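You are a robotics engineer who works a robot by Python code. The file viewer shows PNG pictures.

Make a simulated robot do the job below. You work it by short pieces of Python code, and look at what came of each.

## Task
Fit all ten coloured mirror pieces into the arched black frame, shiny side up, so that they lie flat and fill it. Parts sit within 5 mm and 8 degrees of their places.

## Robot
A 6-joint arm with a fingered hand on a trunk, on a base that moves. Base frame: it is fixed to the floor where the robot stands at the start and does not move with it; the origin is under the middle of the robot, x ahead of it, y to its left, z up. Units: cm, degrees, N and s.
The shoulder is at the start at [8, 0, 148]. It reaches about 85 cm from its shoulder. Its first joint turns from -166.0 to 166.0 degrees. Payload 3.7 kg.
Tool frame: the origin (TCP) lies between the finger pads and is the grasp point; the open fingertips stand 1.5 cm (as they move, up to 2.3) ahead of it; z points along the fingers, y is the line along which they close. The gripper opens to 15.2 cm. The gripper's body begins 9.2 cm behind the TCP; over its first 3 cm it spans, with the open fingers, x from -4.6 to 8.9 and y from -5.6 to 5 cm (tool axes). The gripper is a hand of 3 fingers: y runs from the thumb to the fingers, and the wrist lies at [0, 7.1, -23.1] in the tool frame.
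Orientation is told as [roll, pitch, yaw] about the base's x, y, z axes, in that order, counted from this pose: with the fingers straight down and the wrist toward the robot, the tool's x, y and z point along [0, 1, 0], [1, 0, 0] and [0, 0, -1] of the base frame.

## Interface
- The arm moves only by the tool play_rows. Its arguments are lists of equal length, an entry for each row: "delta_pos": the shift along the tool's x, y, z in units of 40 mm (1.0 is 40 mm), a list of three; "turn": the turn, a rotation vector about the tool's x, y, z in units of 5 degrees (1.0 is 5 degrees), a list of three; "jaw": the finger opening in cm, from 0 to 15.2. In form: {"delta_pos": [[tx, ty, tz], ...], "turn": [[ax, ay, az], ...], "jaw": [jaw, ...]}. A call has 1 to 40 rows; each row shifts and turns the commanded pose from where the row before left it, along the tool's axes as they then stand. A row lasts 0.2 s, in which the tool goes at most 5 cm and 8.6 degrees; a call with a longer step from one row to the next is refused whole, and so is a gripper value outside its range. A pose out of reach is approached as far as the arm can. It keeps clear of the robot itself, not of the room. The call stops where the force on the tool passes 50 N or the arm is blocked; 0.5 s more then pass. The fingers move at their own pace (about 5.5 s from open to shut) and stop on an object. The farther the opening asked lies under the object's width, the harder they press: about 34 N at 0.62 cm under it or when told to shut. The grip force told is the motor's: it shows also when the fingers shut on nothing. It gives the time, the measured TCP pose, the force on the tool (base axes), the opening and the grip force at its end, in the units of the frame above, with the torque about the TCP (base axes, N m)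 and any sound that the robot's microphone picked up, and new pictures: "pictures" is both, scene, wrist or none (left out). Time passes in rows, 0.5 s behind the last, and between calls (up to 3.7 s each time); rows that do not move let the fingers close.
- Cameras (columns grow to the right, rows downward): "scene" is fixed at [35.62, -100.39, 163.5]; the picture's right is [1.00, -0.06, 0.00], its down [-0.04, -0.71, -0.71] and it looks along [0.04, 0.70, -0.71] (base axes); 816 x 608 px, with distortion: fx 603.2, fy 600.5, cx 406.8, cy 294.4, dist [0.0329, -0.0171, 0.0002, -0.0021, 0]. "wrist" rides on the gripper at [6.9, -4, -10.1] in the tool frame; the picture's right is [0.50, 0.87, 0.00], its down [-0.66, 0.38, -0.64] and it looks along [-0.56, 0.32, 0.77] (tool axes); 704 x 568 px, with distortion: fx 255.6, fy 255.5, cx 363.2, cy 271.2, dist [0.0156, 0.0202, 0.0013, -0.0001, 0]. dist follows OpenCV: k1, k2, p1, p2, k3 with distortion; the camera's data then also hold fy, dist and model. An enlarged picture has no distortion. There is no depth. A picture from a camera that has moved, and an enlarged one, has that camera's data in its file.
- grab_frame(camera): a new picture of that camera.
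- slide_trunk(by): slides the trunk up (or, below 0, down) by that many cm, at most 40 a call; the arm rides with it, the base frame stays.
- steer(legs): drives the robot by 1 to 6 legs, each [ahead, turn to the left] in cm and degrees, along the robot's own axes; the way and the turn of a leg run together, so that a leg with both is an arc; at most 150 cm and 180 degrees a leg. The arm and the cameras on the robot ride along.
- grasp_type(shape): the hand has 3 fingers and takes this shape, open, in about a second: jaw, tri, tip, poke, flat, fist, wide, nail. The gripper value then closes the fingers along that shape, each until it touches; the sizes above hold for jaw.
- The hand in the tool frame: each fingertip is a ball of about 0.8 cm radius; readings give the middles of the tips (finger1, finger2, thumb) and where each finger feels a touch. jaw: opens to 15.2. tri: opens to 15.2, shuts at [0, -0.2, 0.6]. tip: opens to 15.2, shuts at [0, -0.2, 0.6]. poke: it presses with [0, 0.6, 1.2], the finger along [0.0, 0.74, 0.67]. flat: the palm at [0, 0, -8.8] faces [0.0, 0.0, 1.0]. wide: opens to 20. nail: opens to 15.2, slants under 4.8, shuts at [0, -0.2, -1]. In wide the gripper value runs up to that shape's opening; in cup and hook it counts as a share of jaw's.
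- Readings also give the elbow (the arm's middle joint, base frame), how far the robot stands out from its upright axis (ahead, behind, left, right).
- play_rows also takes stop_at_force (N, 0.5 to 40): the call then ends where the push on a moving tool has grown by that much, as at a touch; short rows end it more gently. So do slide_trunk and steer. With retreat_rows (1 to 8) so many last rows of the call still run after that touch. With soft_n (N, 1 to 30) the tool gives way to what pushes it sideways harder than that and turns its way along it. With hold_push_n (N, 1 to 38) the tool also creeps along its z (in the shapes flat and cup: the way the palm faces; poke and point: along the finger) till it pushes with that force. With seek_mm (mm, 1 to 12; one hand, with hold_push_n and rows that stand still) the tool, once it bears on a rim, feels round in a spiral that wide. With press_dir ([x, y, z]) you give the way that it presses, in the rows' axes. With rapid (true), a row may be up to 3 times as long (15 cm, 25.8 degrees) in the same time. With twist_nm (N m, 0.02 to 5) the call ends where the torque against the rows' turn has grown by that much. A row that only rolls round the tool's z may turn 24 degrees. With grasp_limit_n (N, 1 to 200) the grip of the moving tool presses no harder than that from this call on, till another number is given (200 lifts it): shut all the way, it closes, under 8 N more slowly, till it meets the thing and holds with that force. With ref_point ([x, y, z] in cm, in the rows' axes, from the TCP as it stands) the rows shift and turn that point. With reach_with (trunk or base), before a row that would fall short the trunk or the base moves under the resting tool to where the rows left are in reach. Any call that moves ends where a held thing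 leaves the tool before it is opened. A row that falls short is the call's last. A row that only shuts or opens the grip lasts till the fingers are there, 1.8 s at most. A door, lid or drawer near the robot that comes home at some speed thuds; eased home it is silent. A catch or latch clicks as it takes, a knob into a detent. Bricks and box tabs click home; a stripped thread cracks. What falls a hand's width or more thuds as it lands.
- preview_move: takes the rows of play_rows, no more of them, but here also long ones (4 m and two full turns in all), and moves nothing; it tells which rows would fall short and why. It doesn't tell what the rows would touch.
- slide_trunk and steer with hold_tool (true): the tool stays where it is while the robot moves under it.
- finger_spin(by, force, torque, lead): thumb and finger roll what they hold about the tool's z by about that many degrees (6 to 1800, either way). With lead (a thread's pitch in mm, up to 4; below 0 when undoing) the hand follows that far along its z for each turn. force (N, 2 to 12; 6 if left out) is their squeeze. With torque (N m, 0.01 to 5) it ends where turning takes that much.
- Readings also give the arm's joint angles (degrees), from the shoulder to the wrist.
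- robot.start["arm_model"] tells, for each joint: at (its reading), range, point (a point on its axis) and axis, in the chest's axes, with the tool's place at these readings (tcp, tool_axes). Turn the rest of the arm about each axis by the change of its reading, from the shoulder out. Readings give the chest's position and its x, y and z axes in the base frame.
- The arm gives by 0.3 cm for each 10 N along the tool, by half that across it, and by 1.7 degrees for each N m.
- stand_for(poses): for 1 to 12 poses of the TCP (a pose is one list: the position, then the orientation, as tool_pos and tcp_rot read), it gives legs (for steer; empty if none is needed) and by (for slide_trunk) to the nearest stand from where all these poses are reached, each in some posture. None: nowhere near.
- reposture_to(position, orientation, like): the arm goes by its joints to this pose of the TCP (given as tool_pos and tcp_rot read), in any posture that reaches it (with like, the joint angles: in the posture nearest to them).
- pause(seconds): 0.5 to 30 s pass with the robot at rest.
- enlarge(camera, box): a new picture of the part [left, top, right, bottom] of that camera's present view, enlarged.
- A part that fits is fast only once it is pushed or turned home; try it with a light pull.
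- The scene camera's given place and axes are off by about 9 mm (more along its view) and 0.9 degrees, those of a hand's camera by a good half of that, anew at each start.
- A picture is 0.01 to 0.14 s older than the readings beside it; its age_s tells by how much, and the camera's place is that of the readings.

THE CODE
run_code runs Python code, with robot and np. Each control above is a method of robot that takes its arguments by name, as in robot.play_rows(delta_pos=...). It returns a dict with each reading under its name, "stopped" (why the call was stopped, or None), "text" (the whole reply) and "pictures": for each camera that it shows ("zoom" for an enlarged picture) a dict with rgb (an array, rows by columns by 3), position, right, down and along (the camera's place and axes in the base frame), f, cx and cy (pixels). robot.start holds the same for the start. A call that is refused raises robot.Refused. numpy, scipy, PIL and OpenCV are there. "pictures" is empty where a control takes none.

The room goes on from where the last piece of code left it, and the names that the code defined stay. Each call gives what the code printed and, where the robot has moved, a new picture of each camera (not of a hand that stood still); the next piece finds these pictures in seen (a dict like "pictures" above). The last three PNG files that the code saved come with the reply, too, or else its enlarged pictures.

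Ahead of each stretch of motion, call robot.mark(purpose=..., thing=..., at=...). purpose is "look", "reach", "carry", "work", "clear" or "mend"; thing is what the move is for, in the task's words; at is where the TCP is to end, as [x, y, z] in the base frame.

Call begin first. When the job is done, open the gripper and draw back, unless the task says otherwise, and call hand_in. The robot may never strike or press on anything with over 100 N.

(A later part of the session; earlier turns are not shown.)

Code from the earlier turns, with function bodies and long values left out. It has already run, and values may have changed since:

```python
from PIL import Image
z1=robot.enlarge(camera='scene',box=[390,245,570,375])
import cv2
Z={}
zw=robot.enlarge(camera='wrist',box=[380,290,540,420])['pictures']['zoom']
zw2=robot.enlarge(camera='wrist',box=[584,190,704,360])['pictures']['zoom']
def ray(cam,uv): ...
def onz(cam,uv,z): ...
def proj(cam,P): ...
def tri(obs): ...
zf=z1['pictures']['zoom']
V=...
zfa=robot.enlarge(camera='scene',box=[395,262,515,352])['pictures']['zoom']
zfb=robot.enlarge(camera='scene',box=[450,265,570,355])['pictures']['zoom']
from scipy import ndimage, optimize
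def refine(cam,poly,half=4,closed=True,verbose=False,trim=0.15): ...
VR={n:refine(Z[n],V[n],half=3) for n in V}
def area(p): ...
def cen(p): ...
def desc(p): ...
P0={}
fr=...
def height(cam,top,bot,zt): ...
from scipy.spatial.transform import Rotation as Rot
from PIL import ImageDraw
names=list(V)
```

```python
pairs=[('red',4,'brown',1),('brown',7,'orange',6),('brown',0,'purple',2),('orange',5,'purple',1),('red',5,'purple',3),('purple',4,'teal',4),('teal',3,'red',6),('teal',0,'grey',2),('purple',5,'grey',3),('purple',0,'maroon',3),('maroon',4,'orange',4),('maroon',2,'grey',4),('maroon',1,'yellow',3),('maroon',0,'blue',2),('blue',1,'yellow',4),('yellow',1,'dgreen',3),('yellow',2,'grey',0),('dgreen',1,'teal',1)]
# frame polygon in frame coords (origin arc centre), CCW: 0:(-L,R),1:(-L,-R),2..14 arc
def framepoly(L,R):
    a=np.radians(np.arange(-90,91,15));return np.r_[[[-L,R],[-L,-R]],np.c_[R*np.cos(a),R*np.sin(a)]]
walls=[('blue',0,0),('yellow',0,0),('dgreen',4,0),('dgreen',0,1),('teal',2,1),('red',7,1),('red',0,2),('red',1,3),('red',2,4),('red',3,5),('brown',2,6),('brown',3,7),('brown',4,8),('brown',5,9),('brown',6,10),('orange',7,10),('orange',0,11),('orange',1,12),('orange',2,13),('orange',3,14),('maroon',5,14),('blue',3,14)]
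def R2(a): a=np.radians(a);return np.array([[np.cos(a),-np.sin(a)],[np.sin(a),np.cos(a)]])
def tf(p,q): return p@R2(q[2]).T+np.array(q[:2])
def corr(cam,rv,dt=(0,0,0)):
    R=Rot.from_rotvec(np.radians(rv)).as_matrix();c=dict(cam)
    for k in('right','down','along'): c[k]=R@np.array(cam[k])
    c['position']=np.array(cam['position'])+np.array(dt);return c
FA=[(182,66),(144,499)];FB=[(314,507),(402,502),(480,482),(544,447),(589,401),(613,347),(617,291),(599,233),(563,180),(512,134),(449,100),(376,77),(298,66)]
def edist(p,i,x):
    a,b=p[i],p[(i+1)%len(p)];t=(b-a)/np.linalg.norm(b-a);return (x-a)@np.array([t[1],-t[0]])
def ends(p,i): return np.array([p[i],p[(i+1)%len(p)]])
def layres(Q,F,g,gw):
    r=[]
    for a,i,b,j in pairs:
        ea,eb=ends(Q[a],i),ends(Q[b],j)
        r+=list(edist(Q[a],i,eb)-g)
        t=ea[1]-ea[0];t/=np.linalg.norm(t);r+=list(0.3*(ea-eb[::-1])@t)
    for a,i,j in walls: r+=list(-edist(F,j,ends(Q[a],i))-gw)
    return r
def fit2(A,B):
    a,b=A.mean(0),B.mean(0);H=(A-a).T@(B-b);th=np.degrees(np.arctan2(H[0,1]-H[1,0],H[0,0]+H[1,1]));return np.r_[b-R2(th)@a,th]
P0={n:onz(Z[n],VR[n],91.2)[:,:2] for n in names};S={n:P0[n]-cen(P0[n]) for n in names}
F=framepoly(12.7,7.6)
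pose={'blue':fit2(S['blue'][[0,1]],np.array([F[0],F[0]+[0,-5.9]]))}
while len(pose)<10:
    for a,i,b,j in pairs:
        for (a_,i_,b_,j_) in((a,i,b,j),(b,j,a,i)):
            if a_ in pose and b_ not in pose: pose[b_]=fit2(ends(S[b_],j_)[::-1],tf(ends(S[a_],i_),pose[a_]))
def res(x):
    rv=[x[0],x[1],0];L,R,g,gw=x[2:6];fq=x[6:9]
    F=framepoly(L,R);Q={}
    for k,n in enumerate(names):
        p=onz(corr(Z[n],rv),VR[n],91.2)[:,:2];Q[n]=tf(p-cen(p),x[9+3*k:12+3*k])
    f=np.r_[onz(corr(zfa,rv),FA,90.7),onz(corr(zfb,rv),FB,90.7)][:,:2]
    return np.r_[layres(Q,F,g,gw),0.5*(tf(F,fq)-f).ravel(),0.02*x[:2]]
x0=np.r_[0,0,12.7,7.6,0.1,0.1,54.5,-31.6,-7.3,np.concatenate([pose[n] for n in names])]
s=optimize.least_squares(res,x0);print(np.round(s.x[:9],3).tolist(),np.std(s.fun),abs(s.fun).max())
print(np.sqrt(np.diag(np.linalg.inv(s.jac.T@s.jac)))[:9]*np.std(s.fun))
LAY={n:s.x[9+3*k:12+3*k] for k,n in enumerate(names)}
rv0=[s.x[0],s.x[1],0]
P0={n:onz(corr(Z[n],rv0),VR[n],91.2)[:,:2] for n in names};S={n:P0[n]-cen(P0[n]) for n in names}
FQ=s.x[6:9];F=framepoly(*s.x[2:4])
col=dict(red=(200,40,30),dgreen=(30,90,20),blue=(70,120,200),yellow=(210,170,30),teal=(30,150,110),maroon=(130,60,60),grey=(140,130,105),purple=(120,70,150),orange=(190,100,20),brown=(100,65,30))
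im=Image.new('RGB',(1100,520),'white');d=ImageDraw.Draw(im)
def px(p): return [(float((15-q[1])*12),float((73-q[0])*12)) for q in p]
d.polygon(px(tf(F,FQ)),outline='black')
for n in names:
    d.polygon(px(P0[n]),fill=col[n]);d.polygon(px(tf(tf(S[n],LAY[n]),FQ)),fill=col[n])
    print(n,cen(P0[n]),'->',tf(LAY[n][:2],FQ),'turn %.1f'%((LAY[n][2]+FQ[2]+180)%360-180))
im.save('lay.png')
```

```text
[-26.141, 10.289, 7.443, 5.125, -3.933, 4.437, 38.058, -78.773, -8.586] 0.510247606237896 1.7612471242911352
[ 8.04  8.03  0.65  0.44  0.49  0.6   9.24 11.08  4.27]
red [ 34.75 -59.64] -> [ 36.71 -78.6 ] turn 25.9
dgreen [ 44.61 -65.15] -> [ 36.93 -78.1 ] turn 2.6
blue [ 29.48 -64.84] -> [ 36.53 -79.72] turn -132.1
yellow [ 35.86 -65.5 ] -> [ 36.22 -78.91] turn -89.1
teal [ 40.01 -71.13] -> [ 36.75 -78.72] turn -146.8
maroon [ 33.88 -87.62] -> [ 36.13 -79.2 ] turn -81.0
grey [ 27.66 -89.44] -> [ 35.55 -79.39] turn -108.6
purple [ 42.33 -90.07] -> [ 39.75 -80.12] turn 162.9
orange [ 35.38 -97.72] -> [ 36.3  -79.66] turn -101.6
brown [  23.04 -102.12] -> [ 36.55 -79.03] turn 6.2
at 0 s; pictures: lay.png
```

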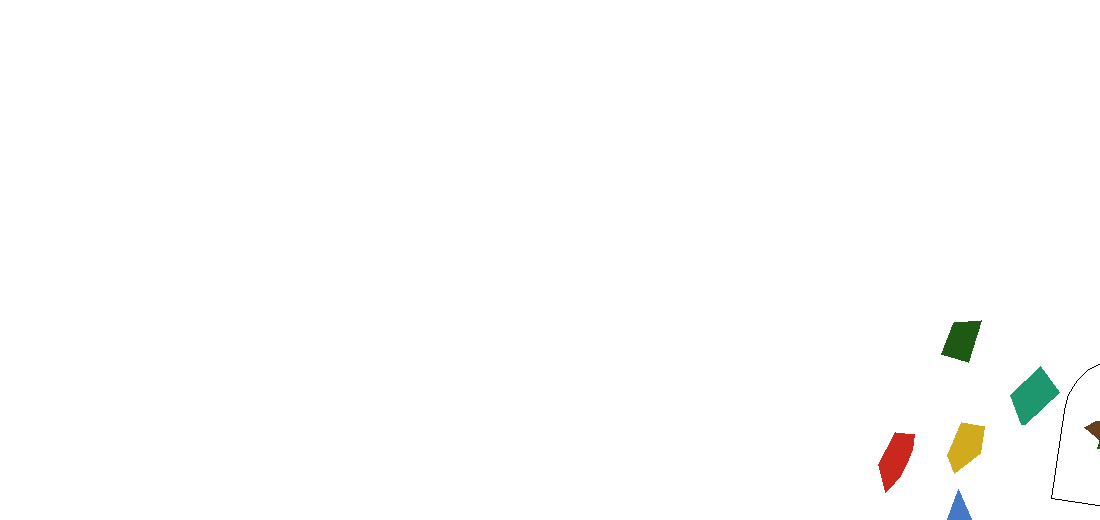

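```python
pairs=[('red',4,'brown',1),('brown',7,'orange',6),('brown',0,'purple',0),('orange',5,'purple',1),('red',5,'purple',5),('purple',4,'teal',4),('teal',3,'red',6),('teal',0,'grey',2),('purple',3,'grey',3),('purple',2,'maroon',3),('maroon',4,'orange',4),('maroon',2,'grey',4),('maroon',1,'yellow',3),('maroon',0,'blue',2),('blue',1,'yellow',4),('yellow',1,'dgreen',3),('yellow',2,'grey',0),('dgreen',1,'teal',1)]
P0={n:onz(Z[n],VR[n],91.2)[:,:2] for n in names};S={n:P0[n]-cen(P0[n]) for n in names}
F=framepoly(12.7,7.6)
pose={'blue':fit2(S['blue'][[0,1]],np.array([F[0],F[0]+[0,-5.9]]))}
while len(pose)<10:
    for a,i,b,j in pairs:
        for (a_,i_,b_,j_) in((a,i,b,j),(b,j,a,i)):
            if a_ in pose and b_ not in pose: pose[b_]=fit2(ends(S[b_],j_)[::-1],tf(ends(S[a_],i_),pose[a_]))
x0=np.r_[0,0,12.7,7.6,0.1,0.1,54.5,-31.6,-7.3,np.concatenate([pose[n] for n in names])]
s=optimize.least_squares(res,x0);print(np.round(s.x[:9],3).tolist(),np.std(s.fun),abs(s.fun).max())
print(np.sqrt(np.diag(np.linalg.inv(s.jac.T@s.jac)))[:9]*np.std(s.fun))
LAY={n:s.x[9+3*k:12+3*k] for k,n in enumerate(names)}
rv0=[s.x[0],s.x[1],0]
P0={n:onz(corr(Z[n],rv0),VR[n],91.2)[:,:2] for n in names};S={n:P0[n]-cen(P0[n]) for n in names}
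FQ=s.x[6:9];F=framepoly(*s.x[2:4])
im=Image.new('RGB',(1100,520),'white');d=ImageDraw.Draw(im)
d.polygon(px(tf(F,FQ)),outline='black')
for n in names:
    d.polygon(px(P0[n]),fill=col[n]);d.polygon(px(tf(tf(S[n],LAY[n]),FQ)),fill=col[n])
    print(n,cen(P0[n]),'->',tf(LAY[n][:2],FQ),'turn %.1f'%((LAY[n][2]+FQ[2]+180)%360-180))
im.save('lay.png')
im=Image.new('RGB',(800,1000),'white');d=ImageDraw.Draw(im)
def px2(p): return [(float(400-q[1]*45),float(400-q[0]*45)) for q in np.atleast_2d(p)]
d.polygon(px2(F),outline='black')
for n in names:
    q=tf(S[n],LAY[n]);d.polygon(px2(q),fill=col[n]);d.text(px2(cen(q))[0],n,fill='white')
    for i in range(len(q)):
        m=ends(q,i).mean(0);m=m+(cen(q)-m)*0.12;d.text(px2(m)[0],str(i),fill='white')
im.save('lay2.png')
```

```text
[0.679, 0.474, 12.876, 7.766, 0.045, 0.129, 54.12, -29.986, -7.784] 0.009122764218672056 0.03290400203306007
[0.03 0.04 0.01 0.01 0.01 0.01 0.05 0.08 0.04]
red [50.93  9.42] -> [ 55.72 -34.79] turn 48.9
dgreen [66.17 -0.95] -> [ 43.3  -33.56] turn 7.7
blue [42.48 -4.4 ] -> [ 44.21 -23.31] turn -136.3
yellow [52.11 -4.19] -> [ 44.53 -28.04] turn -94.7
teal [ 57.77 -15.33] -> [ 49.1  -34.39] turn -132.0
maroon [ 47.8  -45.65] -> [ 49.9  -24.25] turn -85.4
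grey [ 40.09 -48.98] -> [ 49.26 -29.73] turn -104.9
purple [ 58.4  -48.58] -> [ 54.24 -29.8 ] turn 102.6
orange [ 49.1  -59.91] -> [ 56.54 -25.73] turn -116.6
brown [ 35.21 -66.07] -> [ 59.94 -30.43] turn 6.9
at 0 s; pictures: lay.png, lay2.png
```

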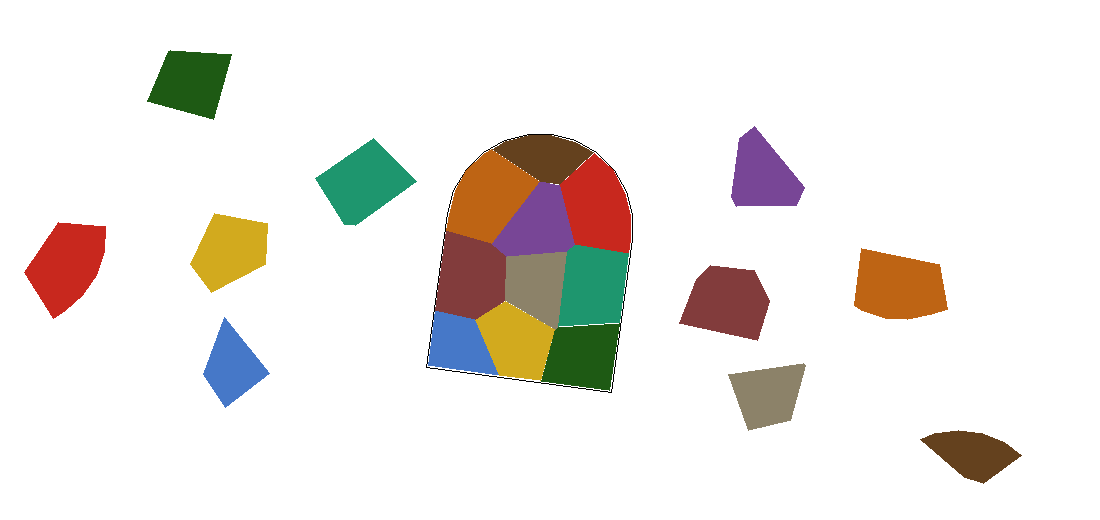

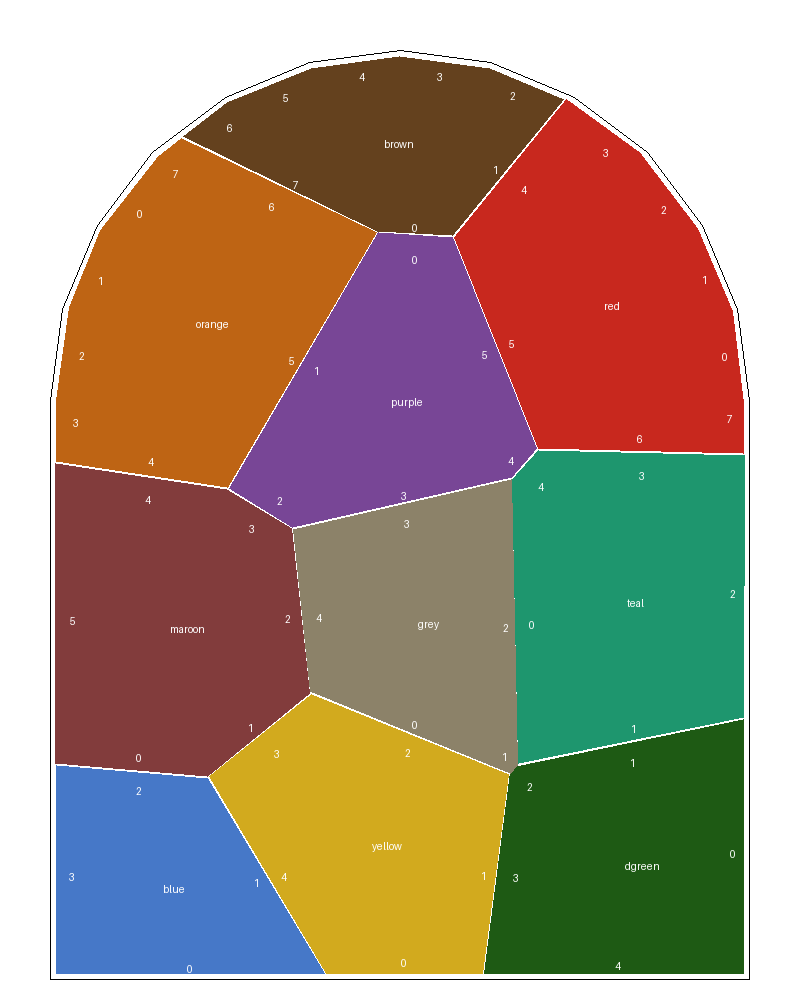

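```python
h1=robot.enlarge(camera='scene',box=[0,200,260,395])['pictures']['zoom']
h2=robot.enlarge(camera='scene',box=[50,300,170,390])['pictures']['zoom']
h3=robot.enlarge(camera='scene',box=[70,225,190,315])['pictures']['zoom']
AM=robot.start['arm_model'];AT=np.array(AM['at']);RG=np.array(AM['range']);PT=np.array(AM['point']);AX=np.array(AM['axis'])
JI=[0,1,3,4,5,6]
def rod(a,t):
    a=a/np.linalg.norm(a);K=np.array([[0,-a[2],a[1]],[a[2],0,-a[0]],[-a[1],a[0],0]]);return np.eye(3)+np.sin(t)*K+(1-np.cos(t))*K@K
def fk(q,full=False):
    R=np.eye(3);t=np.zeros(3);ps=[];ax=[]
    for i in JI:
        ps.append(R@PT[i]+t);ax.append(R@AX[i])
        Ri=rod(AX[i],np.radians(q[i]-AT[i]));t=R@(PT[i]-Ri@PT[i])+t;R=R@Ri
    p=R@np.array(AM['tcp'])+t;Rt=R@np.array(AM['tool_axes']).T
    return (p,Rt,np.array(ps),np.array(ax)) if full else (p,Rt)
R0=np.array([[0,1,0],[1,0,0],[0,0,-1.]]).T
def RT(rpy): return Rot.from_euler('xyz',rpy,degrees=True).as_matrix()@R0
sc=corr(robot.start['pictures']['scene'],rv0)
print('mat corners',onz(sc,[(334,579),(629,603),(560,168),(400,162)],89.5))
print(onz(sc,[(326,607)],88.5))
print(fk(np.zeros(7),True))
tips=np.array(robot.start['fingertips'])@RT(robot.start['tcp_rot']).T+robot.start['tool_pos']
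print(tips,proj(corr(h1,rv0),tips),proj(h1,tips))
```

```text
mat corners [[ 28.1  -72.35  89.5 ]
 [ 61.79 -77.11  89.5 ]
 [ 75.87  12.83  89.5 ]
 [ 40.59  17.98  89.5 ]]
[[ 27.17 -75.02  88.5 ]]
(array([ 17.38,   0.02, -82.5 ]), array([[-0.  ,  0.77,  0.64],
       [ 1.  ,  0.  , -0.  ],
       [-0.  ,  0.64, -0.77]]), array([[  8.  ,   0.03,   9.83],
       [  8.01,   0.03,   0.01],
       [ 11.5 ,   0.02, -34.12],
       [  8.  ,   0.02, -42.5 ],
       [  7.98,   0.03, -60.29],
       [  7.98,   0.02, -67.29]]), array([[ 0., -0., -1.],
       [ 0., -1.,  0.],
       [ 0., -1.,  0.],
       [-0., -0., -1.],
       [ 0., -1.,  0.],
       [-0., -0., -1.]]))
[[  5.58 -40.51 108.91]
 [  5.57 -55.09 108.89]
 [ -7.05 -47.77 108.9 ]] [[479.66 261.36]
 [386.97 531.48]
 [113.58 402.6 ]] [[465.76 235.08]
 [372.24 505.1 ]
 [ 97.26 374.43]]
at 0 s; pictures: 019_zoom.png, 020_zoom.png, 021_zoom.png
```

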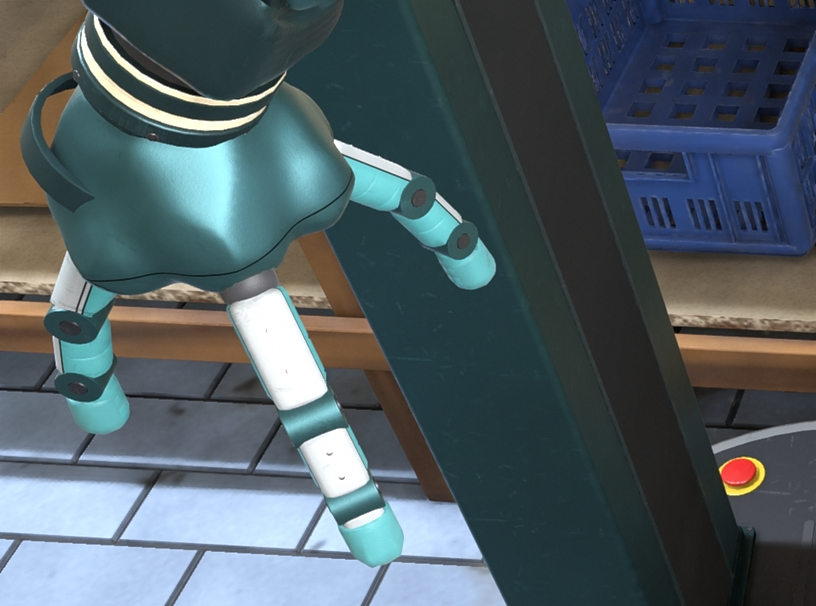

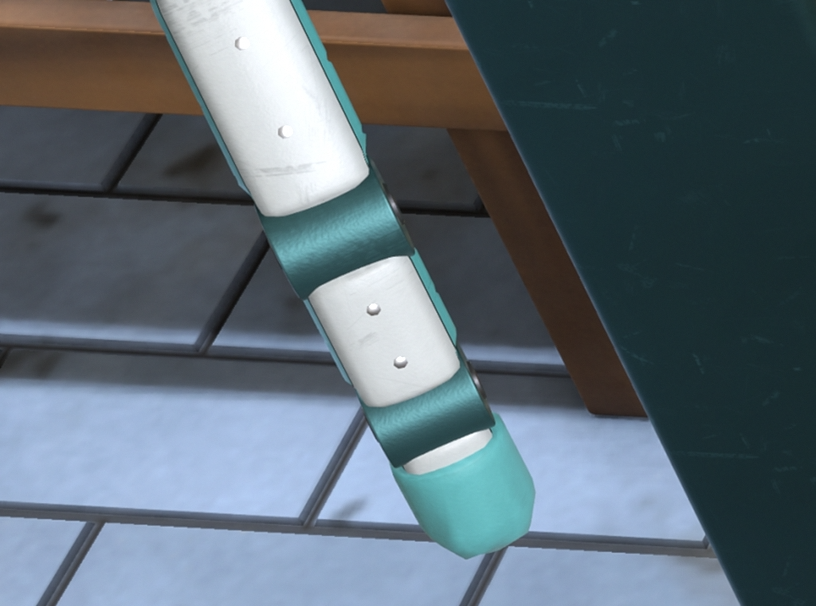

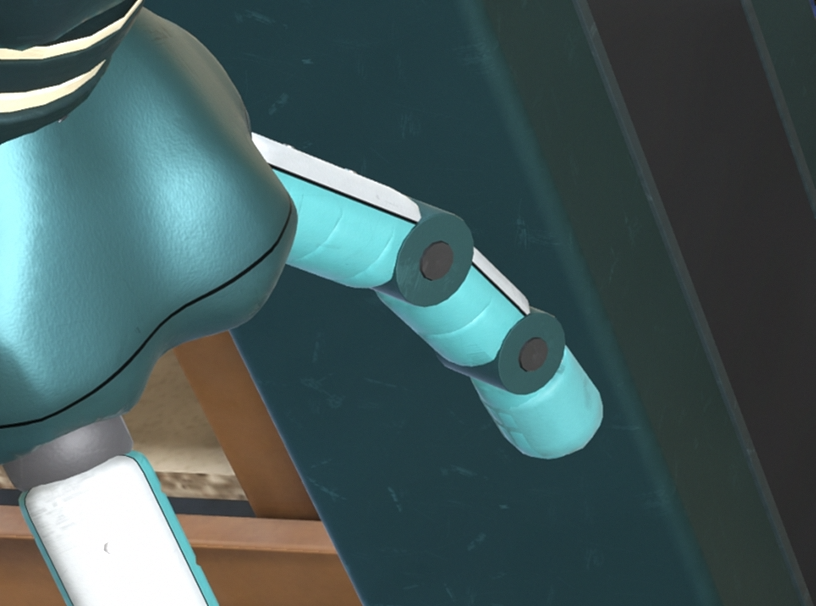

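```python
def sdist(p,x):
    a=p;b=np.roll(p,-1,0);e=b-a;l=np.linalg.norm(e,axis=1);t=e/l[:,None];nn=np.c_[t[:,1],-t[:,0]]
    h=((x-a)*nn).sum(1);s=((x-a)*t).sum(1)
    if h.max()<=0: i=h.argmax();return h[i],i,nn[i],s[i],l[i]
    c=a+t*np.clip(s,0,l)[:,None];dd=np.linalg.norm(x-c,axis=1);i=dd.argmin();return dd[i],i,(x-c[i])/dd[i],s[i],l[i]
def dirs(th): a=np.radians(th+np.array([0,120,240]));return np.c_[np.cos(a),np.sin(a)]
def grasp(p,th,rt=0.8):
    D=dirs(th)
    f=lambda x:[sdist(p,x[:2]+x[2]*d)[0]-rt for d in D]
    s=optimize.least_squares(f,np.r_[cen(p),3.3]);x=s.x;info=[]
    for d in D:
        _,i,nn,ss,l=sdist(p,x[:2]+x[2]*d);info.append((int(i),np.degrees(np.arctan2(d[0]*nn[1]-d[1]*nn[0],d@nn)),min(ss,l-ss)))
    return x,info
Q={n:tf(S[n],LAY[n]) for n in names}
for n in names:
    print(n)
    for th in range(0,120,6):
        x,info=grasp(Q[n],th)
        if max(abs(i[1]) for i in info)>36: continue
        blk=set()
        for d in dirs(th):
            for m in names:
                if m!=n and min(sdist(Q[m],x[:2]+(x[2]+e)*d)[0] for e in(0,0.35))<1.0: blk.add(m)
        print('  th',th,'r %.2f off %.2f'%(x[2],np.linalg.norm(x[:2]-cen(Q[n]))),' '.join('e%d:%+.0f/%.1f'%i for i in info),sorted(blk))
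```

```text
th 90 r 4.18 off 0.69 e3:-8/1.8 e0:-25/-0.8 e0:+25/-0.8 ['teal', 'yellow']
  th 96 r 4.13 off 0.46 e3:-14/2.1 e0:-18/-0.8 e1:+36/0.3 ['teal', 'yellow']
  th 102 r 4.10 off 0.32 e3:-20/1.4 e0:-14/-0.7 e1:+30/1.0 ['teal', 'yellow']
  th 108 r 4.10 off 0.42 e3:-26/0.7 e0:-12/-0.6 e1:+24/1.6 ['teal', 'yellow']
  th 114 r 4.14 off 0.66 e3:-32/0.1 e0:-9/-0.6 e1:+18/2.2 ['teal', 'yellow']
blue
  th 0 r 3.91 off 0.98 e2:-5/0.5 e0:+30/-0.4 e0:-30/-0.4 ['maroon', 'yellow']
  th 30 r 3.59 off 0.52 e2:-35/0.1 e0:+30/0.1 e1:+31/2.2 ['maroon', 'yellow']
  th 36 r 3.55 off 0.80 e2:-5/-0.5 e0:+24/0.2 e1:+25/2.3 ['maroon', 'yellow']
  th 42 r 3.44 off 0.87 e2:+17/-0.7 e0:+18/0.6 e1:+19/1.8 ['maroon', 'yellow']
  th 54 r 3.19 off 0.68 e3:+36/0.4 e0:+6/1.5 e1:+7/1.3 ['maroon', 'yellow']
  th 60 r 3.11 off 0.55 e3:+30/0.8 e0:-0/1.9 e1:+1/1.0 ['yellow']
  th 66 r 3.06 off 0.43 e3:+24/1.1 e0:-6/2.3 e1:-5/0.8 ['maroon', 'yellow']
  th 72 r 3.05 off 0.31 e3:+18/1.5 e0:-12/2.7 e1:-11/0.6 ['maroon', 'yellow']
  th 78 r 3.07 off 0.19 e3:+12/1.9 e0:-18/2.8 e1:-17/0.4 ['maroon', 'yellow']
  th 84 r 3.13 off 0.06 e3:+6/2.2 e0:-24/2.4 e1:-23/0.2 ['maroon', 'yellow']
  th 90 r 3.22 off 0.07 e3:-0/2.0 e0:-30/1.9 e2:-26/-0.6 ['maroon', 'yellow']
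yellow
  th 0 r 3.48 off 0.41 e2:-22/1.6 e4:+1/1.8 e1:+23/1.2 ['blue', 'dgreen', 'grey']
  th 6 r 3.49 off 0.30 e2:-28/1.0 e4:-5/1.7 e1:+17/1.8 ['blue', 'dgreen', 'grey']
  th 12 r 3.55 off 0.34 e2:-34/0.5 e4:-11/1.5 e1:+11/2.2 ['blue', 'dgreen', 'grey', 'maroon']
  th 24 r 3.74 off 0.58 e3:-8/-0.3 e4:-23/1.1 e1:-1/1.2 ['blue', 'dgreen', 'grey', 'maroon']
  th 30 r 3.80 off 0.44 e3:+9/0.2 e4:-29/0.6 e1:-7/0.9 ['blue', 'dgreen', 'grey', 'maroon']
  th 36 r 3.89 off 0.27 e3:+3/0.7 e4:-35/0.1 e1:-13/0.7 ['blue', 'dgreen', 'maroon']
  th 42 r 3.99 off 0.17 e3:-3/1.2 e0:-9/-0.4 e1:-19/0.4 ['blue', 'dgreen', 'grey', 'maroon', 'teal']
  th 48 r 4.05 off 0.18 e3:-9/1.4 e0:+12/0.1 e1:-19/-0.1 ['blue', 'dgreen', 'grey', 'maroon', 'teal']
  th 54 r 4.06 off 0.26 e3:-15/1.0 e0:+6/0.5 e1:+12/-0.5 ['blue', 'dgreen', 'grey', 'maroon', 'teal']
  th 66 r 3.97 off 0.69 e3:-6/-0.3 e0:-6/0.7 e2:+32/0.8 ['blue', 'grey', 'maroon', 'teal']
  th 72 r 3.90 off 0.68 e3:+29/-0.7 e0:-12/1.1 e2:+26/1.2 ['blue', 'grey', 'maroon', 'teal']
  th 90 r 3.71 off 0.65 e4:+31/1.8 e0:-30/0.3 e2:+8/1.2 ['blue', 'dgreen', 'grey', 'teal']
  th 96 r 3.70 off 0.94 e4:+25/2.4 e0:-11/-0.3 e2:+2/1.3 ['blue', 'dgreen', 'grey', 'teal']
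  th 102 r 3.64 off 0.98 e4:+19/2.3 e0:+17/-0.7 e2:-4/1.6 ['blue', 'dgreen', 'grey']
  th 108 r 3.56 off 0.81 e4:+13/2.1 e1:+35/0.2 e2:-10/2.1 ['blue', 'dgreen', 'grey']
  th 114 r 3.50 off 0.60 e4:+7/1.9 e1:+29/0.7 e2:-16/2.1 ['blue', 'dgreen', 'grey']
teal
  th 0 r 3.83 off 0.19 e3:-1/2.0 e0:-29/2.0 e2:+30/0.9 ['grey', 'red']
  th 6 r 3.85 off 0.23 e3:-7/1.4 e0:-35/1.7 e2:+24/1.3 ['grey', 'red']
  th 30 r 4.29 off 1.01 e4:+19/0.2 e0:-23/-0.5 e2:-0/2.2 ['dgreen', 'grey', 'purple', 'yellow']
  th 60 r 3.88 off 0.14 e0:+31/0.8 e1:+12/2.3 e2:-30/1.3 ['dgreen', 'grey', 'purple']
  th 84 r 4.14 off 0.86 e0:+7/1.9 e1:-12/0.3 e2:-18/-0.5 ['dgreen', 'grey', 'red']
  th 90 r 4.18 off 0.92 e0:+1/2.3 e1:-1/-0.2 e2:+2/-0.7 ['dgreen', 'grey', 'red']
  th 96 r 4.12 off 0.84 e0:-5/2.8 e1:+18/-0.5 e3:+23/0.1 ['dgreen', 'grey', 'red']
  th 102 r 4.03 off 0.69 e0:-11/3.0 e1:+34/-0.7 e3:+17/0.7 ['dgreen', 'grey', 'red']
  th 114 r 3.86 off 0.32 e0:-23/2.3 e2:+36/0.6 e3:+5/1.9 ['grey', 'red']
maroon
  th 0 r 4.04 off 0.19 e4:-9/1.2 e5:-30/1.0 e1:-14/-0.1 ['grey', 'orange', 'yellow']
  th 30 r 4.53 off 0.84 e4:+13/-0.6 e0:-13/-0.5 e2:+6/1.7 ['blue', 'grey', 'orange']
  th 54 r 4.01 off 0.14 e5:+36/1.3 e0:+1/1.3 e2:-18/0.7 ['blue', 'grey', 'purple']
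  th 60 r 3.97 off 0.20 e5:+30/1.7 e0:-5/0.7 e2:-24/0.4 ['blue', 'grey', 'purple']
  th 66 r 3.98 off 0.38 e5:+24/2.2 e0:-11/0.0 e2:-30/0.1 ['blue', 'grey', 'purple', 'yellow']
  th 72 r 3.98 off 0.48 e5:+18/2.5 e0:+22/-0.5 e2:-13/-0.3 ['blue', 'grey', 'purple', 'yellow']
  th 78 r 3.88 off 0.47 e5:+12/2.8 e1:+21/0.4 e3:+11/0.1 ['blue', 'grey', 'purple', 'yellow']
  th 84 r 3.80 off 0.44 e5:+6/3.2 e1:+15/0.8 e3:+5/0.5 ['blue', 'grey', 'purple', 'yellow']
  th 90 r 3.76 off 0.43 e5:-0/3.1 e1:+9/1.3 e3:-1/0.7 ['orange', 'purple', 'yellow']
  th 96 r 3.76 off 0.41 e5:-6/2.8 e1:+3/1.3 e3:-7/0.3 ['orange', 'purple', 'yellow']
  th 102 r 3.80 off 0.40 e5:-12/2.4 e1:-3/0.9 e3:-4/-0.1 ['orange', 'purple', 'yellow']
  th 108 r 3.84 off 0.32 e5:-18/2.0 e1:-9/0.6 e4:+3/0.3 ['grey', 'orange', 'purple', 'yellow']
  th 114 r 3.92 off 0.25 e5:-24/1.5 e1:-15/0.2 e4:-3/0.7 ['grey', 'orange', 'yellow']
grey
  th 0 r 3.53 off 0.15 e3:+13/2.0 e0:-12/-0.6 e2:+31/1.4 ['dgreen', 'maroon', 'purple', 'teal', 'yellow']
  th 6 r 3.45 off 0.24 e3:+7/2.5 e0:+5/-0.4 e2:+25/1.7 ['maroon', 'purple', 'teal', 'yellow']
  th 12 r 3.37 off 0.27 e3:+1/2.1 e0:+20/-0.1 e2:+19/2.1 ['maroon', 'purple', 'teal', 'yellow']
  th 18 r 3.30 off 0.29 e3:-5/1.7 e0:+20/0.2 e2:+13/2.6 ['maroon', 'purple', 'teal', 'yellow']
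  th 24 r 3.26 off 0.32 e3:-11/1.4 e0:+14/0.5 e2:+7/3.0 ['maroon', 'purple', 'teal', 'yellow']
  th 30 r 3.26 off 0.37 e3:-17/1.0 e0:+8/0.8 e2:+1/2.9 ['purple', 'teal', 'yellow']
  th 36 r 3.30 off 0.44 e3:-23/0.7 e0:+2/1.1 e2:-5/2.5 ['purple', 'teal', 'yellow']
  th 42 r 3.37 off 0.51 e3:-29/0.3 e0:-4/1.4 e2:-11/2.1 ['maroon', 'purple', 'teal', 'yellow']
  th 48 r 3.49 off 0.59 e3:-31/-0.1 e0:-10/1.7 e2:-17/1.6 ['maroon', 'orange', 'purple', 'teal', 'yellow']
  th 54 r 3.61 off 0.60 e3:-11/-0.4 e0:-16/2.1 e2:-23/1.2 ['maroon', 'orange', 'purple', 'teal', 'yellow']
  th 60 r 3.71 off 0.50 e3:+12/-0.7 e0:-22/2.2 e2:-29/0.9 ['maroon', 'orange', 'purple', 'teal', 'yellow']
  th 66 r 3.73 off 0.20 e4:+30/0.2 e0:-28/1.6 e2:-35/0.8 ['maroon', 'purple', 'teal', 'yellow']
purple
  th 0 r 4.44 off 0.52 e0:+17/-0.3 e1:-14/-0.6 e4:-11/0.1 ['brown', 'grey', 'maroon', 'orange', 'teal']
  th 24 r 3.94 off 0.53 e1:+36/1.1 e2:+32/-0.4 e4:+23/-0.7 ['brown', 'grey', 'maroon', 'orange', 'red', 'teal']
  th 42 r 3.33 off 0.33 e1:+18/2.1 e3:+31/1.2 e5:+10/1.4 ['grey', 'orange', 'red']
  th 48 r 3.23 off 0.29 e1:+12/2.4 e3:+25/1.6 e5:+4/1.8 ['grey', 'orange', 'red']
  th 54 r 3.17 off 0.28 e1:+6/2.6 e3:+19/2.0 e5:-2/2.2 ['grey', 'orange', 'red']
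  th 60 r 3.14 off 0.29 e1:-0/2.9 e3:+13/2.4 e5:-8/2.5 ['grey', 'orange', 'red']
  th 66 r 3.15 off 0.32 e1:-6/3.1 e3:+7/2.3 e5:-14/2.1 ['grey', 'orange', 'red']
  th 72 r 3.19 off 0.37 e1:-12/3.2 e3:+1/1.9 e5:-20/1.7 ['grey', 'orange', 'red']
  th 78 r 3.27 off 0.43 e1:-18/2.9 e3:-5/1.5 e5:-26/1.3 ['grey', 'orange', 'red']
  th 84 r 3.40 off 0.50 e1:-24/2.6 e3:-11/1.1 e5:-32/0.9 ['grey', 'orange', 'red', 'teal']
orange
  th 6 r 4.06 off 0.73 e7:+32/0.3 e3:-36/0.1 e5:-6/3.2 ['brown', 'purple']
  th 18 r 4.01 off 1.25 e0:+34/0.8 e3:-6/-0.5 e5:-18/3.0 ['maroon', 'purple']
  th 24 r 3.96 off 1.13 e0:+28/0.5 e4:+27/0.1 e5:-24/3.1 ['maroon', 'purple']
  th 30 r 3.95 off 0.84 e0:+22/0.4 e4:+21/0.7 e5:-30/2.5 ['maroon', 'purple']
  th 60 r 4.43 off 0.94 e1:+8/0.1 e4:+17/-0.4 e5:-14/-0.6 ['brown', 'maroon', 'purple', 'red']
  th 84 r 3.87 off 0.48 e1:-16/0.2 e5:+36/1.1 e6:+10/1.9 ['brown', 'maroon', 'purple']
  th 90 r 3.82 off 0.45 e1:-12/-0.2 e5:+30/1.5 e6:+4/2.3 ['brown', 'purple']
  th 96 r 3.77 off 0.49 e2:-14/0.3 e5:+24/1.9 e6:-2/1.8 ['brown', 'purple']
  th 102 r 3.77 off 0.57 e2:-20/0.6 e5:+18/2.3 e6:-8/1.3 ['brown', 'purple']
  th 108 r 3.81 off 0.67 e2:-26/0.9 e5:+12/2.7 e6:-14/0.7 ['brown', 'purple']
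  th 114 r 3.89 off 0.79 e2:-32/0.9 e5:+6/3.1 e6:-20/0.2 ['brown', 'purple']
brown
  th 0 r 2.99 off 0.43 e4:+8/0.0 e7:+34/2.1 e1:-9/1.0 ['orange', 'red']
  th 6 r 2.94 off 0.51 e4:+2/0.1 e7:+28/1.7 e1:-15/1.5 ['orange', 'red']
  th 12 r 2.92 off 0.63 e4:-4/0.3 e7:+22/1.2 e1:-21/1.9 ['orange', 'red']
  th 18 r 2.94 off 0.77 e4:-10/0.4 e7:+16/0.8 e1:-27/1.6 ['orange', 'purple', 'red']
  th 24 r 2.99 off 0.94 e4:-16/0.5 e7:+10/0.4 e1:-33/1.1 ['orange', 'purple', 'red']
  th 42 r 3.20 off 1.65 e4:-34/0.7 e0:+15/0.8 e1:-17/-0.4 ['purple', 'red']
at 0 s; pictures: none, as the robot has not moved
```

```python
for n in ['red','dgreen']:
    print(n)
    for th in range(0,120,6):
        x,info=grasp(Q[n],th)
        if max(abs(i[1]) for i in info)>38: continue
        blk=set()
        for d in dirs(th):
            for m in names:
                if m!=n and min(sdist(Q[m],x[:2]+(x[2]+e)*d)[0] for e in(0,0.35))<1.0: blk.add(m)
        print('  th',th,'r %.2f off %.2f'%(x[2],np.linalg.norm(x[:2]-cen(Q[n]))),' '.join('e%d:%+.0f/%.1f'%i for i in info),sorted(blk))
p00,R00,ps0,_=fk(np.zeros(7),True);WT=R00.T@(ps0[4]-p00)
L1=np.hypot(3.5,34.13);A1=np.arctan2(3.5,34.13);L2=np.hypot(3.52,26.17);A2=np.arctan2(-3.52,26.17)
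def Rz(a): a=np.radians(a);return np.array([[np.cos(a),-np.sin(a),0],[np.sin(a),np.cos(a),0],[0,0,1]])
def Ry(a): a=np.radians(a);return np.array([[np.cos(a),0,np.sin(a)],[0,1,0],[-np.sin(a),0,np.cos(a)]])
def wrap(a): return (a+180)%360-180
def ik(p,yaw,sh,head):
    R=Rz(yaw)@R0;W=np.array(p)+R@WT-sh;h=np.hypot(W[0],W[1]);D=np.hypot(h,W[2])
    if D>=L1+L2: return None
    az=np.degrees(np.arctan2(W[1],W[0]));b=np.arccos((D*D-L1*L1-L2*L2)/(2*L1*L2))
    u=np.arctan2(h,-W[2])-np.arccos((L1*L1+D*D-L2*L2)/(2*L1*D))
    q2=np.degrees(u-A1);q4=np.degrees(b+A1-A2)
    M=(Rz(az)@Ry(-(q2+q4))).T@R@R00.T   # Rz(-q5)Ry(-q6)Rz(-q7)
    q6=-np.degrees(np.arccos(M[2,2]));q5=-np.degrees(np.arctan2(M[1,2],M[0,2]));q7=-np.degrees(np.arctan2(M[2,1],-M[2,0]))
    return np.array([wrap(head-az),q2,0,q4,q5,q6,q7])
def margin(q):
    if q is None: return -99
    return min(min(q[i]-RG[i,0],RG[i,1]-q[i]) for i in JI) if q[3]>30 and q[5]<-15 else -1
print(ik([1.38,-47.81,109.54],0,np.array([7.94,0,147.9]),0),WT)
TH=dict(red=18,dgreen=0,blue=72,yellow=3,teal=0,maroon=90,grey=32,purple=62,orange=102,brown=12)
def options(n,sh,head,th=None):
    th=TH[n] if th is None else th
    x=GR[n];tgt=tf(x[:2],FQ);turn=wrap(LAY[n][2]+FQ[2]);src=cen(P0[n])+R2(-LAY[n][2])@(x[:2]-LAY[n][:2]);o=[]
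    for k in range(3):
        y1=(th+FQ[2]+120*k+180)%360;y0=y1-turn   # thumb direction = yaw+180
        qa=ik(np.r_[src,92],y0,sh,head);qb=ik(np.r_[tgt,92.5],y1,sh,head)
        m=min(margin(qa),margin(qb),margin(ik(np.r_[src,98],y0,sh,head)),margin(ik(np.r_[tgt,98],y1,sh,head)))
        if m>0 and abs(qa[6]-qb[6])>260: m=-2
        o.append((m,y0,y1,qa,qb))
    return o
GR={n:grasp(Q[n],TH[n])[0] for n in names}
out=[]
for sx in (4,7,10,12):
  for sy in (-32,-28,-24,-20):
    for sz in (148,144,140,136,132):
        sh=np.array([sx,sy,sz]);ms=[max(o[0] for o in options(n,sh,-50)) for n in names]
        out.append((sum(m>3 for m in ms),min(ms),sx,sy,sz,[n for n,m in zip(names,ms) if m<=3]))
out.sort(key=lambda o:(-o[0],-o[1]))
for o in out[:22]: print(o)
```

```text
red
  th 0 r 3.97 off 0.70 e3:-36/0.9 e5:-8/2.4 e0:+37/0.8 ['purple']
  th 18 r 3.88 off 1.21 e4:+33/0.1 e5:-26/2.0 e1:+35/0.3 ['brown', 'purple']
  th 24 r 3.88 off 0.88 e4:+27/0.8 e5:-32/1.3 e1:+29/0.4 ['brown', 'purple']
  th 42 r 4.00 off 0.62 e4:+9/1.1 e5:-8/-0.5 e1:+11/0.6 ['brown', 'grey', 'purple', 'teal']
  th 48 r 3.96 off 0.63 e4:+3/0.7 e6:+11/0.1 e1:+5/1.0 ['brown', 'grey', 'purple', 'teal']
  th 54 r 3.94 off 0.62 e4:-3/0.3 e6:+5/0.5 e1:-1/0.5 ['brown', 'purple', 'teal']
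  th 60 r 3.96 off 0.61 e4:-3/-0.1 e6:-1/0.9 e1:-7/0.1 ['brown', 'orange', 'purple', 'teal']
  th 66 r 3.95 off 0.57 e4:+23/-0.5 e6:-7/1.4 e2:+1/0.1 ['brown', 'orange', 'purple', 'teal']
  th 78 r 3.81 off 0.54 e5:+34/0.9 e6:-19/1.9 e2:-11/0.3 ['purple', 'teal']
  th 84 r 3.79 off 0.76 e5:+28/1.5 e6:-25/1.3 e2:-17/0.4 ['purple', 'teal']
  th 90 r 3.82 off 1.04 e5:+22/2.1 e6:-31/0.6 e2:-23/0.4 ['purple', 'teal']
  th 96 r 3.88 off 1.35 e5:+16/2.3 e6:-36/-0.0 e2:-29/0.5 ['purple', 'teal']
  th 102 r 3.96 off 1.45 e5:+10/1.8 e6:+1/-0.6 e2:-35/0.8 ['purple', 'teal']
  th 114 r 4.01 off 0.65 e5:-2/2.2 e0:+36/-0.1 e3:-30/0.2 ['purple']
dgreen
  th 0 r 4.16 off 0.84 e1:+12/2.4 e3:-3/-0.5 e0:+3/-0.4 ['teal', 'yellow']
  th 6 r 4.07 off 0.84 e1:+6/1.9 e3:+21/-0.7 e0:+24/0.1 ['teal', 'yellow']
  th 24 r 3.69 off 0.40 e1:-12/0.9 e4:+36/0.7 e0:+6/1.8 ['grey', 'teal']
  th 30 r 3.64 off 0.26 e1:-18/0.6 e4:+30/1.1 e0:+0/2.4 ['grey', 'teal']
  th 36 r 3.62 off 0.17 e1:-24/0.3 e4:+24/1.5 e0:-6/2.8 ['grey', 'teal']
  th 42 r 3.65 off 0.21 e1:-30/-0.0 e4:+18/1.9 e0:-12/2.2 ['grey', 'teal', 'yellow']
  th 48 r 3.70 off 0.31 e1:-17/-0.3 e4:+12/2.3 e0:-18/1.7 ['grey', 'teal', 'yellow']
  th 54 r 3.75 off 0.41 e2:-7/0.0 e4:+6/2.8 e0:-24/1.2 ['grey', 'teal', 'yellow']
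  th 60 r 3.82 off 0.52 e2:-7/-0.1 e4:-0/2.5 e0:-30/0.7 ['grey', 'teal', 'yellow']
  th 66 r 3.92 off 0.64 e2:+7/-0.4 e4:-6/2.0 e0:-36/0.3 ['grey', 'teal', 'yellow']
  th 72 r 4.00 off 0.75 e3:+10/0.2 e4:-12/1.4 e0:-31/-0.1 ['grey', 'teal', 'yellow']
  th 78 r 4.07 off 0.79 e3:+4/0.6 e4:-18/0.8 e0:-13/-0.5 ['grey', 'teal', 'yellow']
  th 84 r 4.14 off 0.78 e3:-2/1.2 e4:-24/0.3 e0:+4/-0.7 ['teal', 'yellow']
  th 90 r 4.18 off 0.69 e3:-8/1.8 e0:-25/-0.8 e0:+25/-0.8 ['teal', 'yellow']
  th 96 r 4.13 off 0.46 e3:-14/2.1 e0:-18/-0.8 e1:+36/0.3 ['teal', 'yellow']
  th 102 r 4.10 off 0.32 e3:-20/1.4 e0:-14/-0.7 e1:+30/1.0 ['teal', 'yellow']
  th 108 r 4.10 off 0.42 e3:-26/0.7 e0:-12/-0.6 e1:+24/1.6 ['teal', 'yellow']
  th 114 r 4.14 off 0.66 e3:-32/0.1 e0:-9/-0.6 e1:+18/2.2 ['teal', 'yellow']
[  89.39   36.96    0.     82.61  -44.12 -112.6  -109.63] [ -0.     7.07 -23.05]
(np.int64(7), -99, 12, -20, 148, ['dgreen', 'teal', 'orange'])
(np.int64(6), -99, 4, -20, 140, ['dgreen', 'yellow', 'teal', 'orange'])
(np.int64(6), -99, 7, -20, 144, ['dgreen', 'yellow', 'teal', 'orange'])
(np.int64(6), -99, 10, -20, 148, ['dgreen', 'yellow', 'teal', 'orange'])
(np.int64(5), np.float64(-10.561392017139156), 10, -20, 144, ['dgreen', 'yellow', 'teal', 'purple', 'orange'])
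(np.int64(5), np.float64(-14.830296758119033), 12, -20, 144, ['dgreen', 'yellow', 'teal', 'purple', 'orange'])
(np.int64(5), -99, 7, -24, 148, ['red', 'dgreen', 'yellow', 'teal', 'orange'])
(np.int64(5), -99, 7, -24, 144, ['red', 'dgreen', 'yellow', 'teal', 'orange'])
(np.int64(5), -99, 10, -24, 148, ['red', 'dgreen', 'yellow', 'teal', 'orange'])
(np.int64(5), -99, 12, -24, 148, ['red', 'dgreen', 'yellow', 'teal', 'orange'])
(np.int64(4), np.float64(-6.863297268835552), 10, -24, 140, ['dgreen', 'yellow', 'teal', 'grey', 'purple', 'orange'])
(np.int64(4), np.float64(-16.913609649122492), 12, -24, 144, ['dgreen', 'yellow', 'teal', 'grey', 'purple', 'orange'])
(np.int64(4), np.float64(-17.908290224689836), 10, -20, 140, ['dgreen', 'yellow', 'teal', 'grey', 'purple', 'orange'])
(np.int64(4), -99, 4, -28, 144, ['red', 'dgreen', 'yellow', 'teal', 'orange', 'brown'])
(np.int64(4), -99, 4, -24, 148, ['red', 'dgreen', 'yellow', 'teal', 'purple', 'orange'])
(np.int64(4), -99, 4, -24, 144, ['red', 'dgreen', 'yellow', 'teal', 'purple', 'orange'])
(np.int64(4), -99, 4, -24, 136, ['dgreen', 'yellow', 'teal', 'grey', 'purple', 'orange'])
(np.int64(4), -99, 4, -20, 144, ['red', 'dgreen', 'yellow', 'teal', 'purple', 'orange'])
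(np.int64(4), -99, 4, -20, 136, ['dgreen', 'yellow', 'teal', 'grey', 'purple', 'orange'])
(np.int64(4), -99, 7, -32, 148, ['red', 'dgreen', 'yellow', 'teal', 'orange', 'brown'])
(np.int64(4), -99, 7, -28, 148, ['red', 'dgreen', 'yellow', 'teal', 'orange', 'brown'])
(np.int64(4), -99, 7, -24, 140, ['dgreen', 'yellow', 'teal', 'grey', 'purple', 'orange'])
at 0 s; pictures: none, as the robot has not moved
```

```python
for sz in (147.9,144,140,136,132,128):
    row=[]
    for dd in range(24,68,3):
        ok=[ps for ps in range(0,181,2) if margin(ik([dd,0,92],180+ps,np.array([0,0,sz]),0))>2 and margin(ik([dd,0,96],180+ps,np.array([0,0,sz]),0))>2]
        row.append('%d:%s'%(dd,('%d-%d'%(ok[0],ok[-1])+('*' if len(ok)!=(ok[-1]-ok[0])//2+1 else '') if ok else '-')))
    print(sz,' '.join(row))
TH=dict(red=54,dgreen=31,blue=70,yellow=3,teal=0,maroon=90,grey=32,purple=62,orange=102,brown=12)
GR={n:grasp(Q[n],TH[n])[0] for n in names}
def srcdst(n):
    x=GR[n];return cen(P0[n])+R2(-LAY[n][2])@(x[:2]-LAY[n][:2]),tf(x[:2],FQ),wrap(LAY[n][2]+FQ[2])
for sh in ([8,0],[11,-25]):
  print(sh)
  for n in names:
    a,b,t=srcdst(n);a=a-sh;b=b-sh;aa=np.degrees(np.arctan2(a[1],a[0]));ab=np.degrees(np.arctan2(b[1],b[0]))
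    print('  ',n,'d %.0f -> %.0f'%(np.linalg.norm(a),np.linalg.norm(b)),['%.0f>%.0f'%(wrap(TH[n]+FQ[2]+120*k-t-aa),wrap(TH[n]+FQ[2]+120*k-ab)) for k in range(3)])
```

```text
147.9 24:8-86 27:8-88 30:8-90 33:8-92 36:10-96 39:10-100 42:10-106 45:8-118 48:8-104 51:8-80 54:8-54 57:8-18 60:- 63:- 66:-
144 24:8-74 27:10-76 30:10-78 33:10-82 36:10-86 39:10-90 42:10-94 45:10-102 48:10-112 51:10-98 54:8-74 57:8-48 60:- 63:- 66:-
140 24:10-62 27:10-64 30:10-68 33:10-70 36:12-74 39:12-78 42:10-84 45:10-90 48:10-96 51:10-110 54:10-90 57:10-66 60:8-38 63:- 66:-
136 24:46-48 27:12-50 30:12-54 33:12-58 36:12-62 39:12-66 42:12-72 45:12-78 48:12-86 51:12-96 54:10-104 57:10-80 60:10-54 63:8-18 66:-
132 24:- 27:- 30:16-28 33:16-36 36:14-44 39:14-52 42:14-60 45:14-68 48:12-76 51:12-84 54:12-96 57:10-90 60:10-66 63:10-38 66:-
128 24:- 27:- 30:- 33:- 36:- 39:16-24 42:16-42 45:14-54 48:14-64 51:14-74 54:12-84 57:12-100 60:12-74 63:10-48 66:-
[8, 0]
   red d 44 -> 59 ['-16>82', '104>-158', '-136>-38']
   dgreen d 58 -> 48 ['16>67', '136>-173', '-104>-53']
   blue d 34 -> 43 ['-154>95', '-34>-145', '86>-25']
   yellow d 45 -> 46 ['95>33', '-145>153', '-25>-87']
   teal d 52 -> 54 ['141>32', '-99>152', '21>-88']
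   maroon d 61 -> 49 ['-144>113', '-24>-127', '96>-7']
   grey d 58 -> 51 ['-174>60', '-54>180', '66>-60']
   purple d 70 -> 55 ['-4>87', '116>-153', '-124>-33']
   orange d 72 -> 55 ['-94>122', '26>-118', '146>2']
   brown d 72 -> 60 ['65>35', '-175>155', '-55>-85']
[11, -25]
   red d 53 -> 46 ['-44>58', '76>178', '-164>-62']
   dgreen d 60 -> 33 ['-8>38', '112>158', '-128>-82']
   blue d 37 -> 33 ['165>59', '-75>179', '45>-61']
   yellow d 46 -> 34 ['63>1', '-177>121', '-57>-119']
   teal d 48 -> 39 ['112>6', '-128>126', '-8>-114']
   maroon d 43 -> 39 ['-163>82', '-43>-158', '77>-38']
   grey d 37 -> 39 ['169>31', '-71>151', '49>-89']
   purple d 53 -> 43 ['-22>61', '98>-179', '-142>-59']
   orange d 51 -> 46 ['-107>95', '13>-145', '133>-25']
   brown d 48 -> 49 ['58>11', '178>131', '-62>-109']
at 0 s; pictures: none, as the robot has not moved
```

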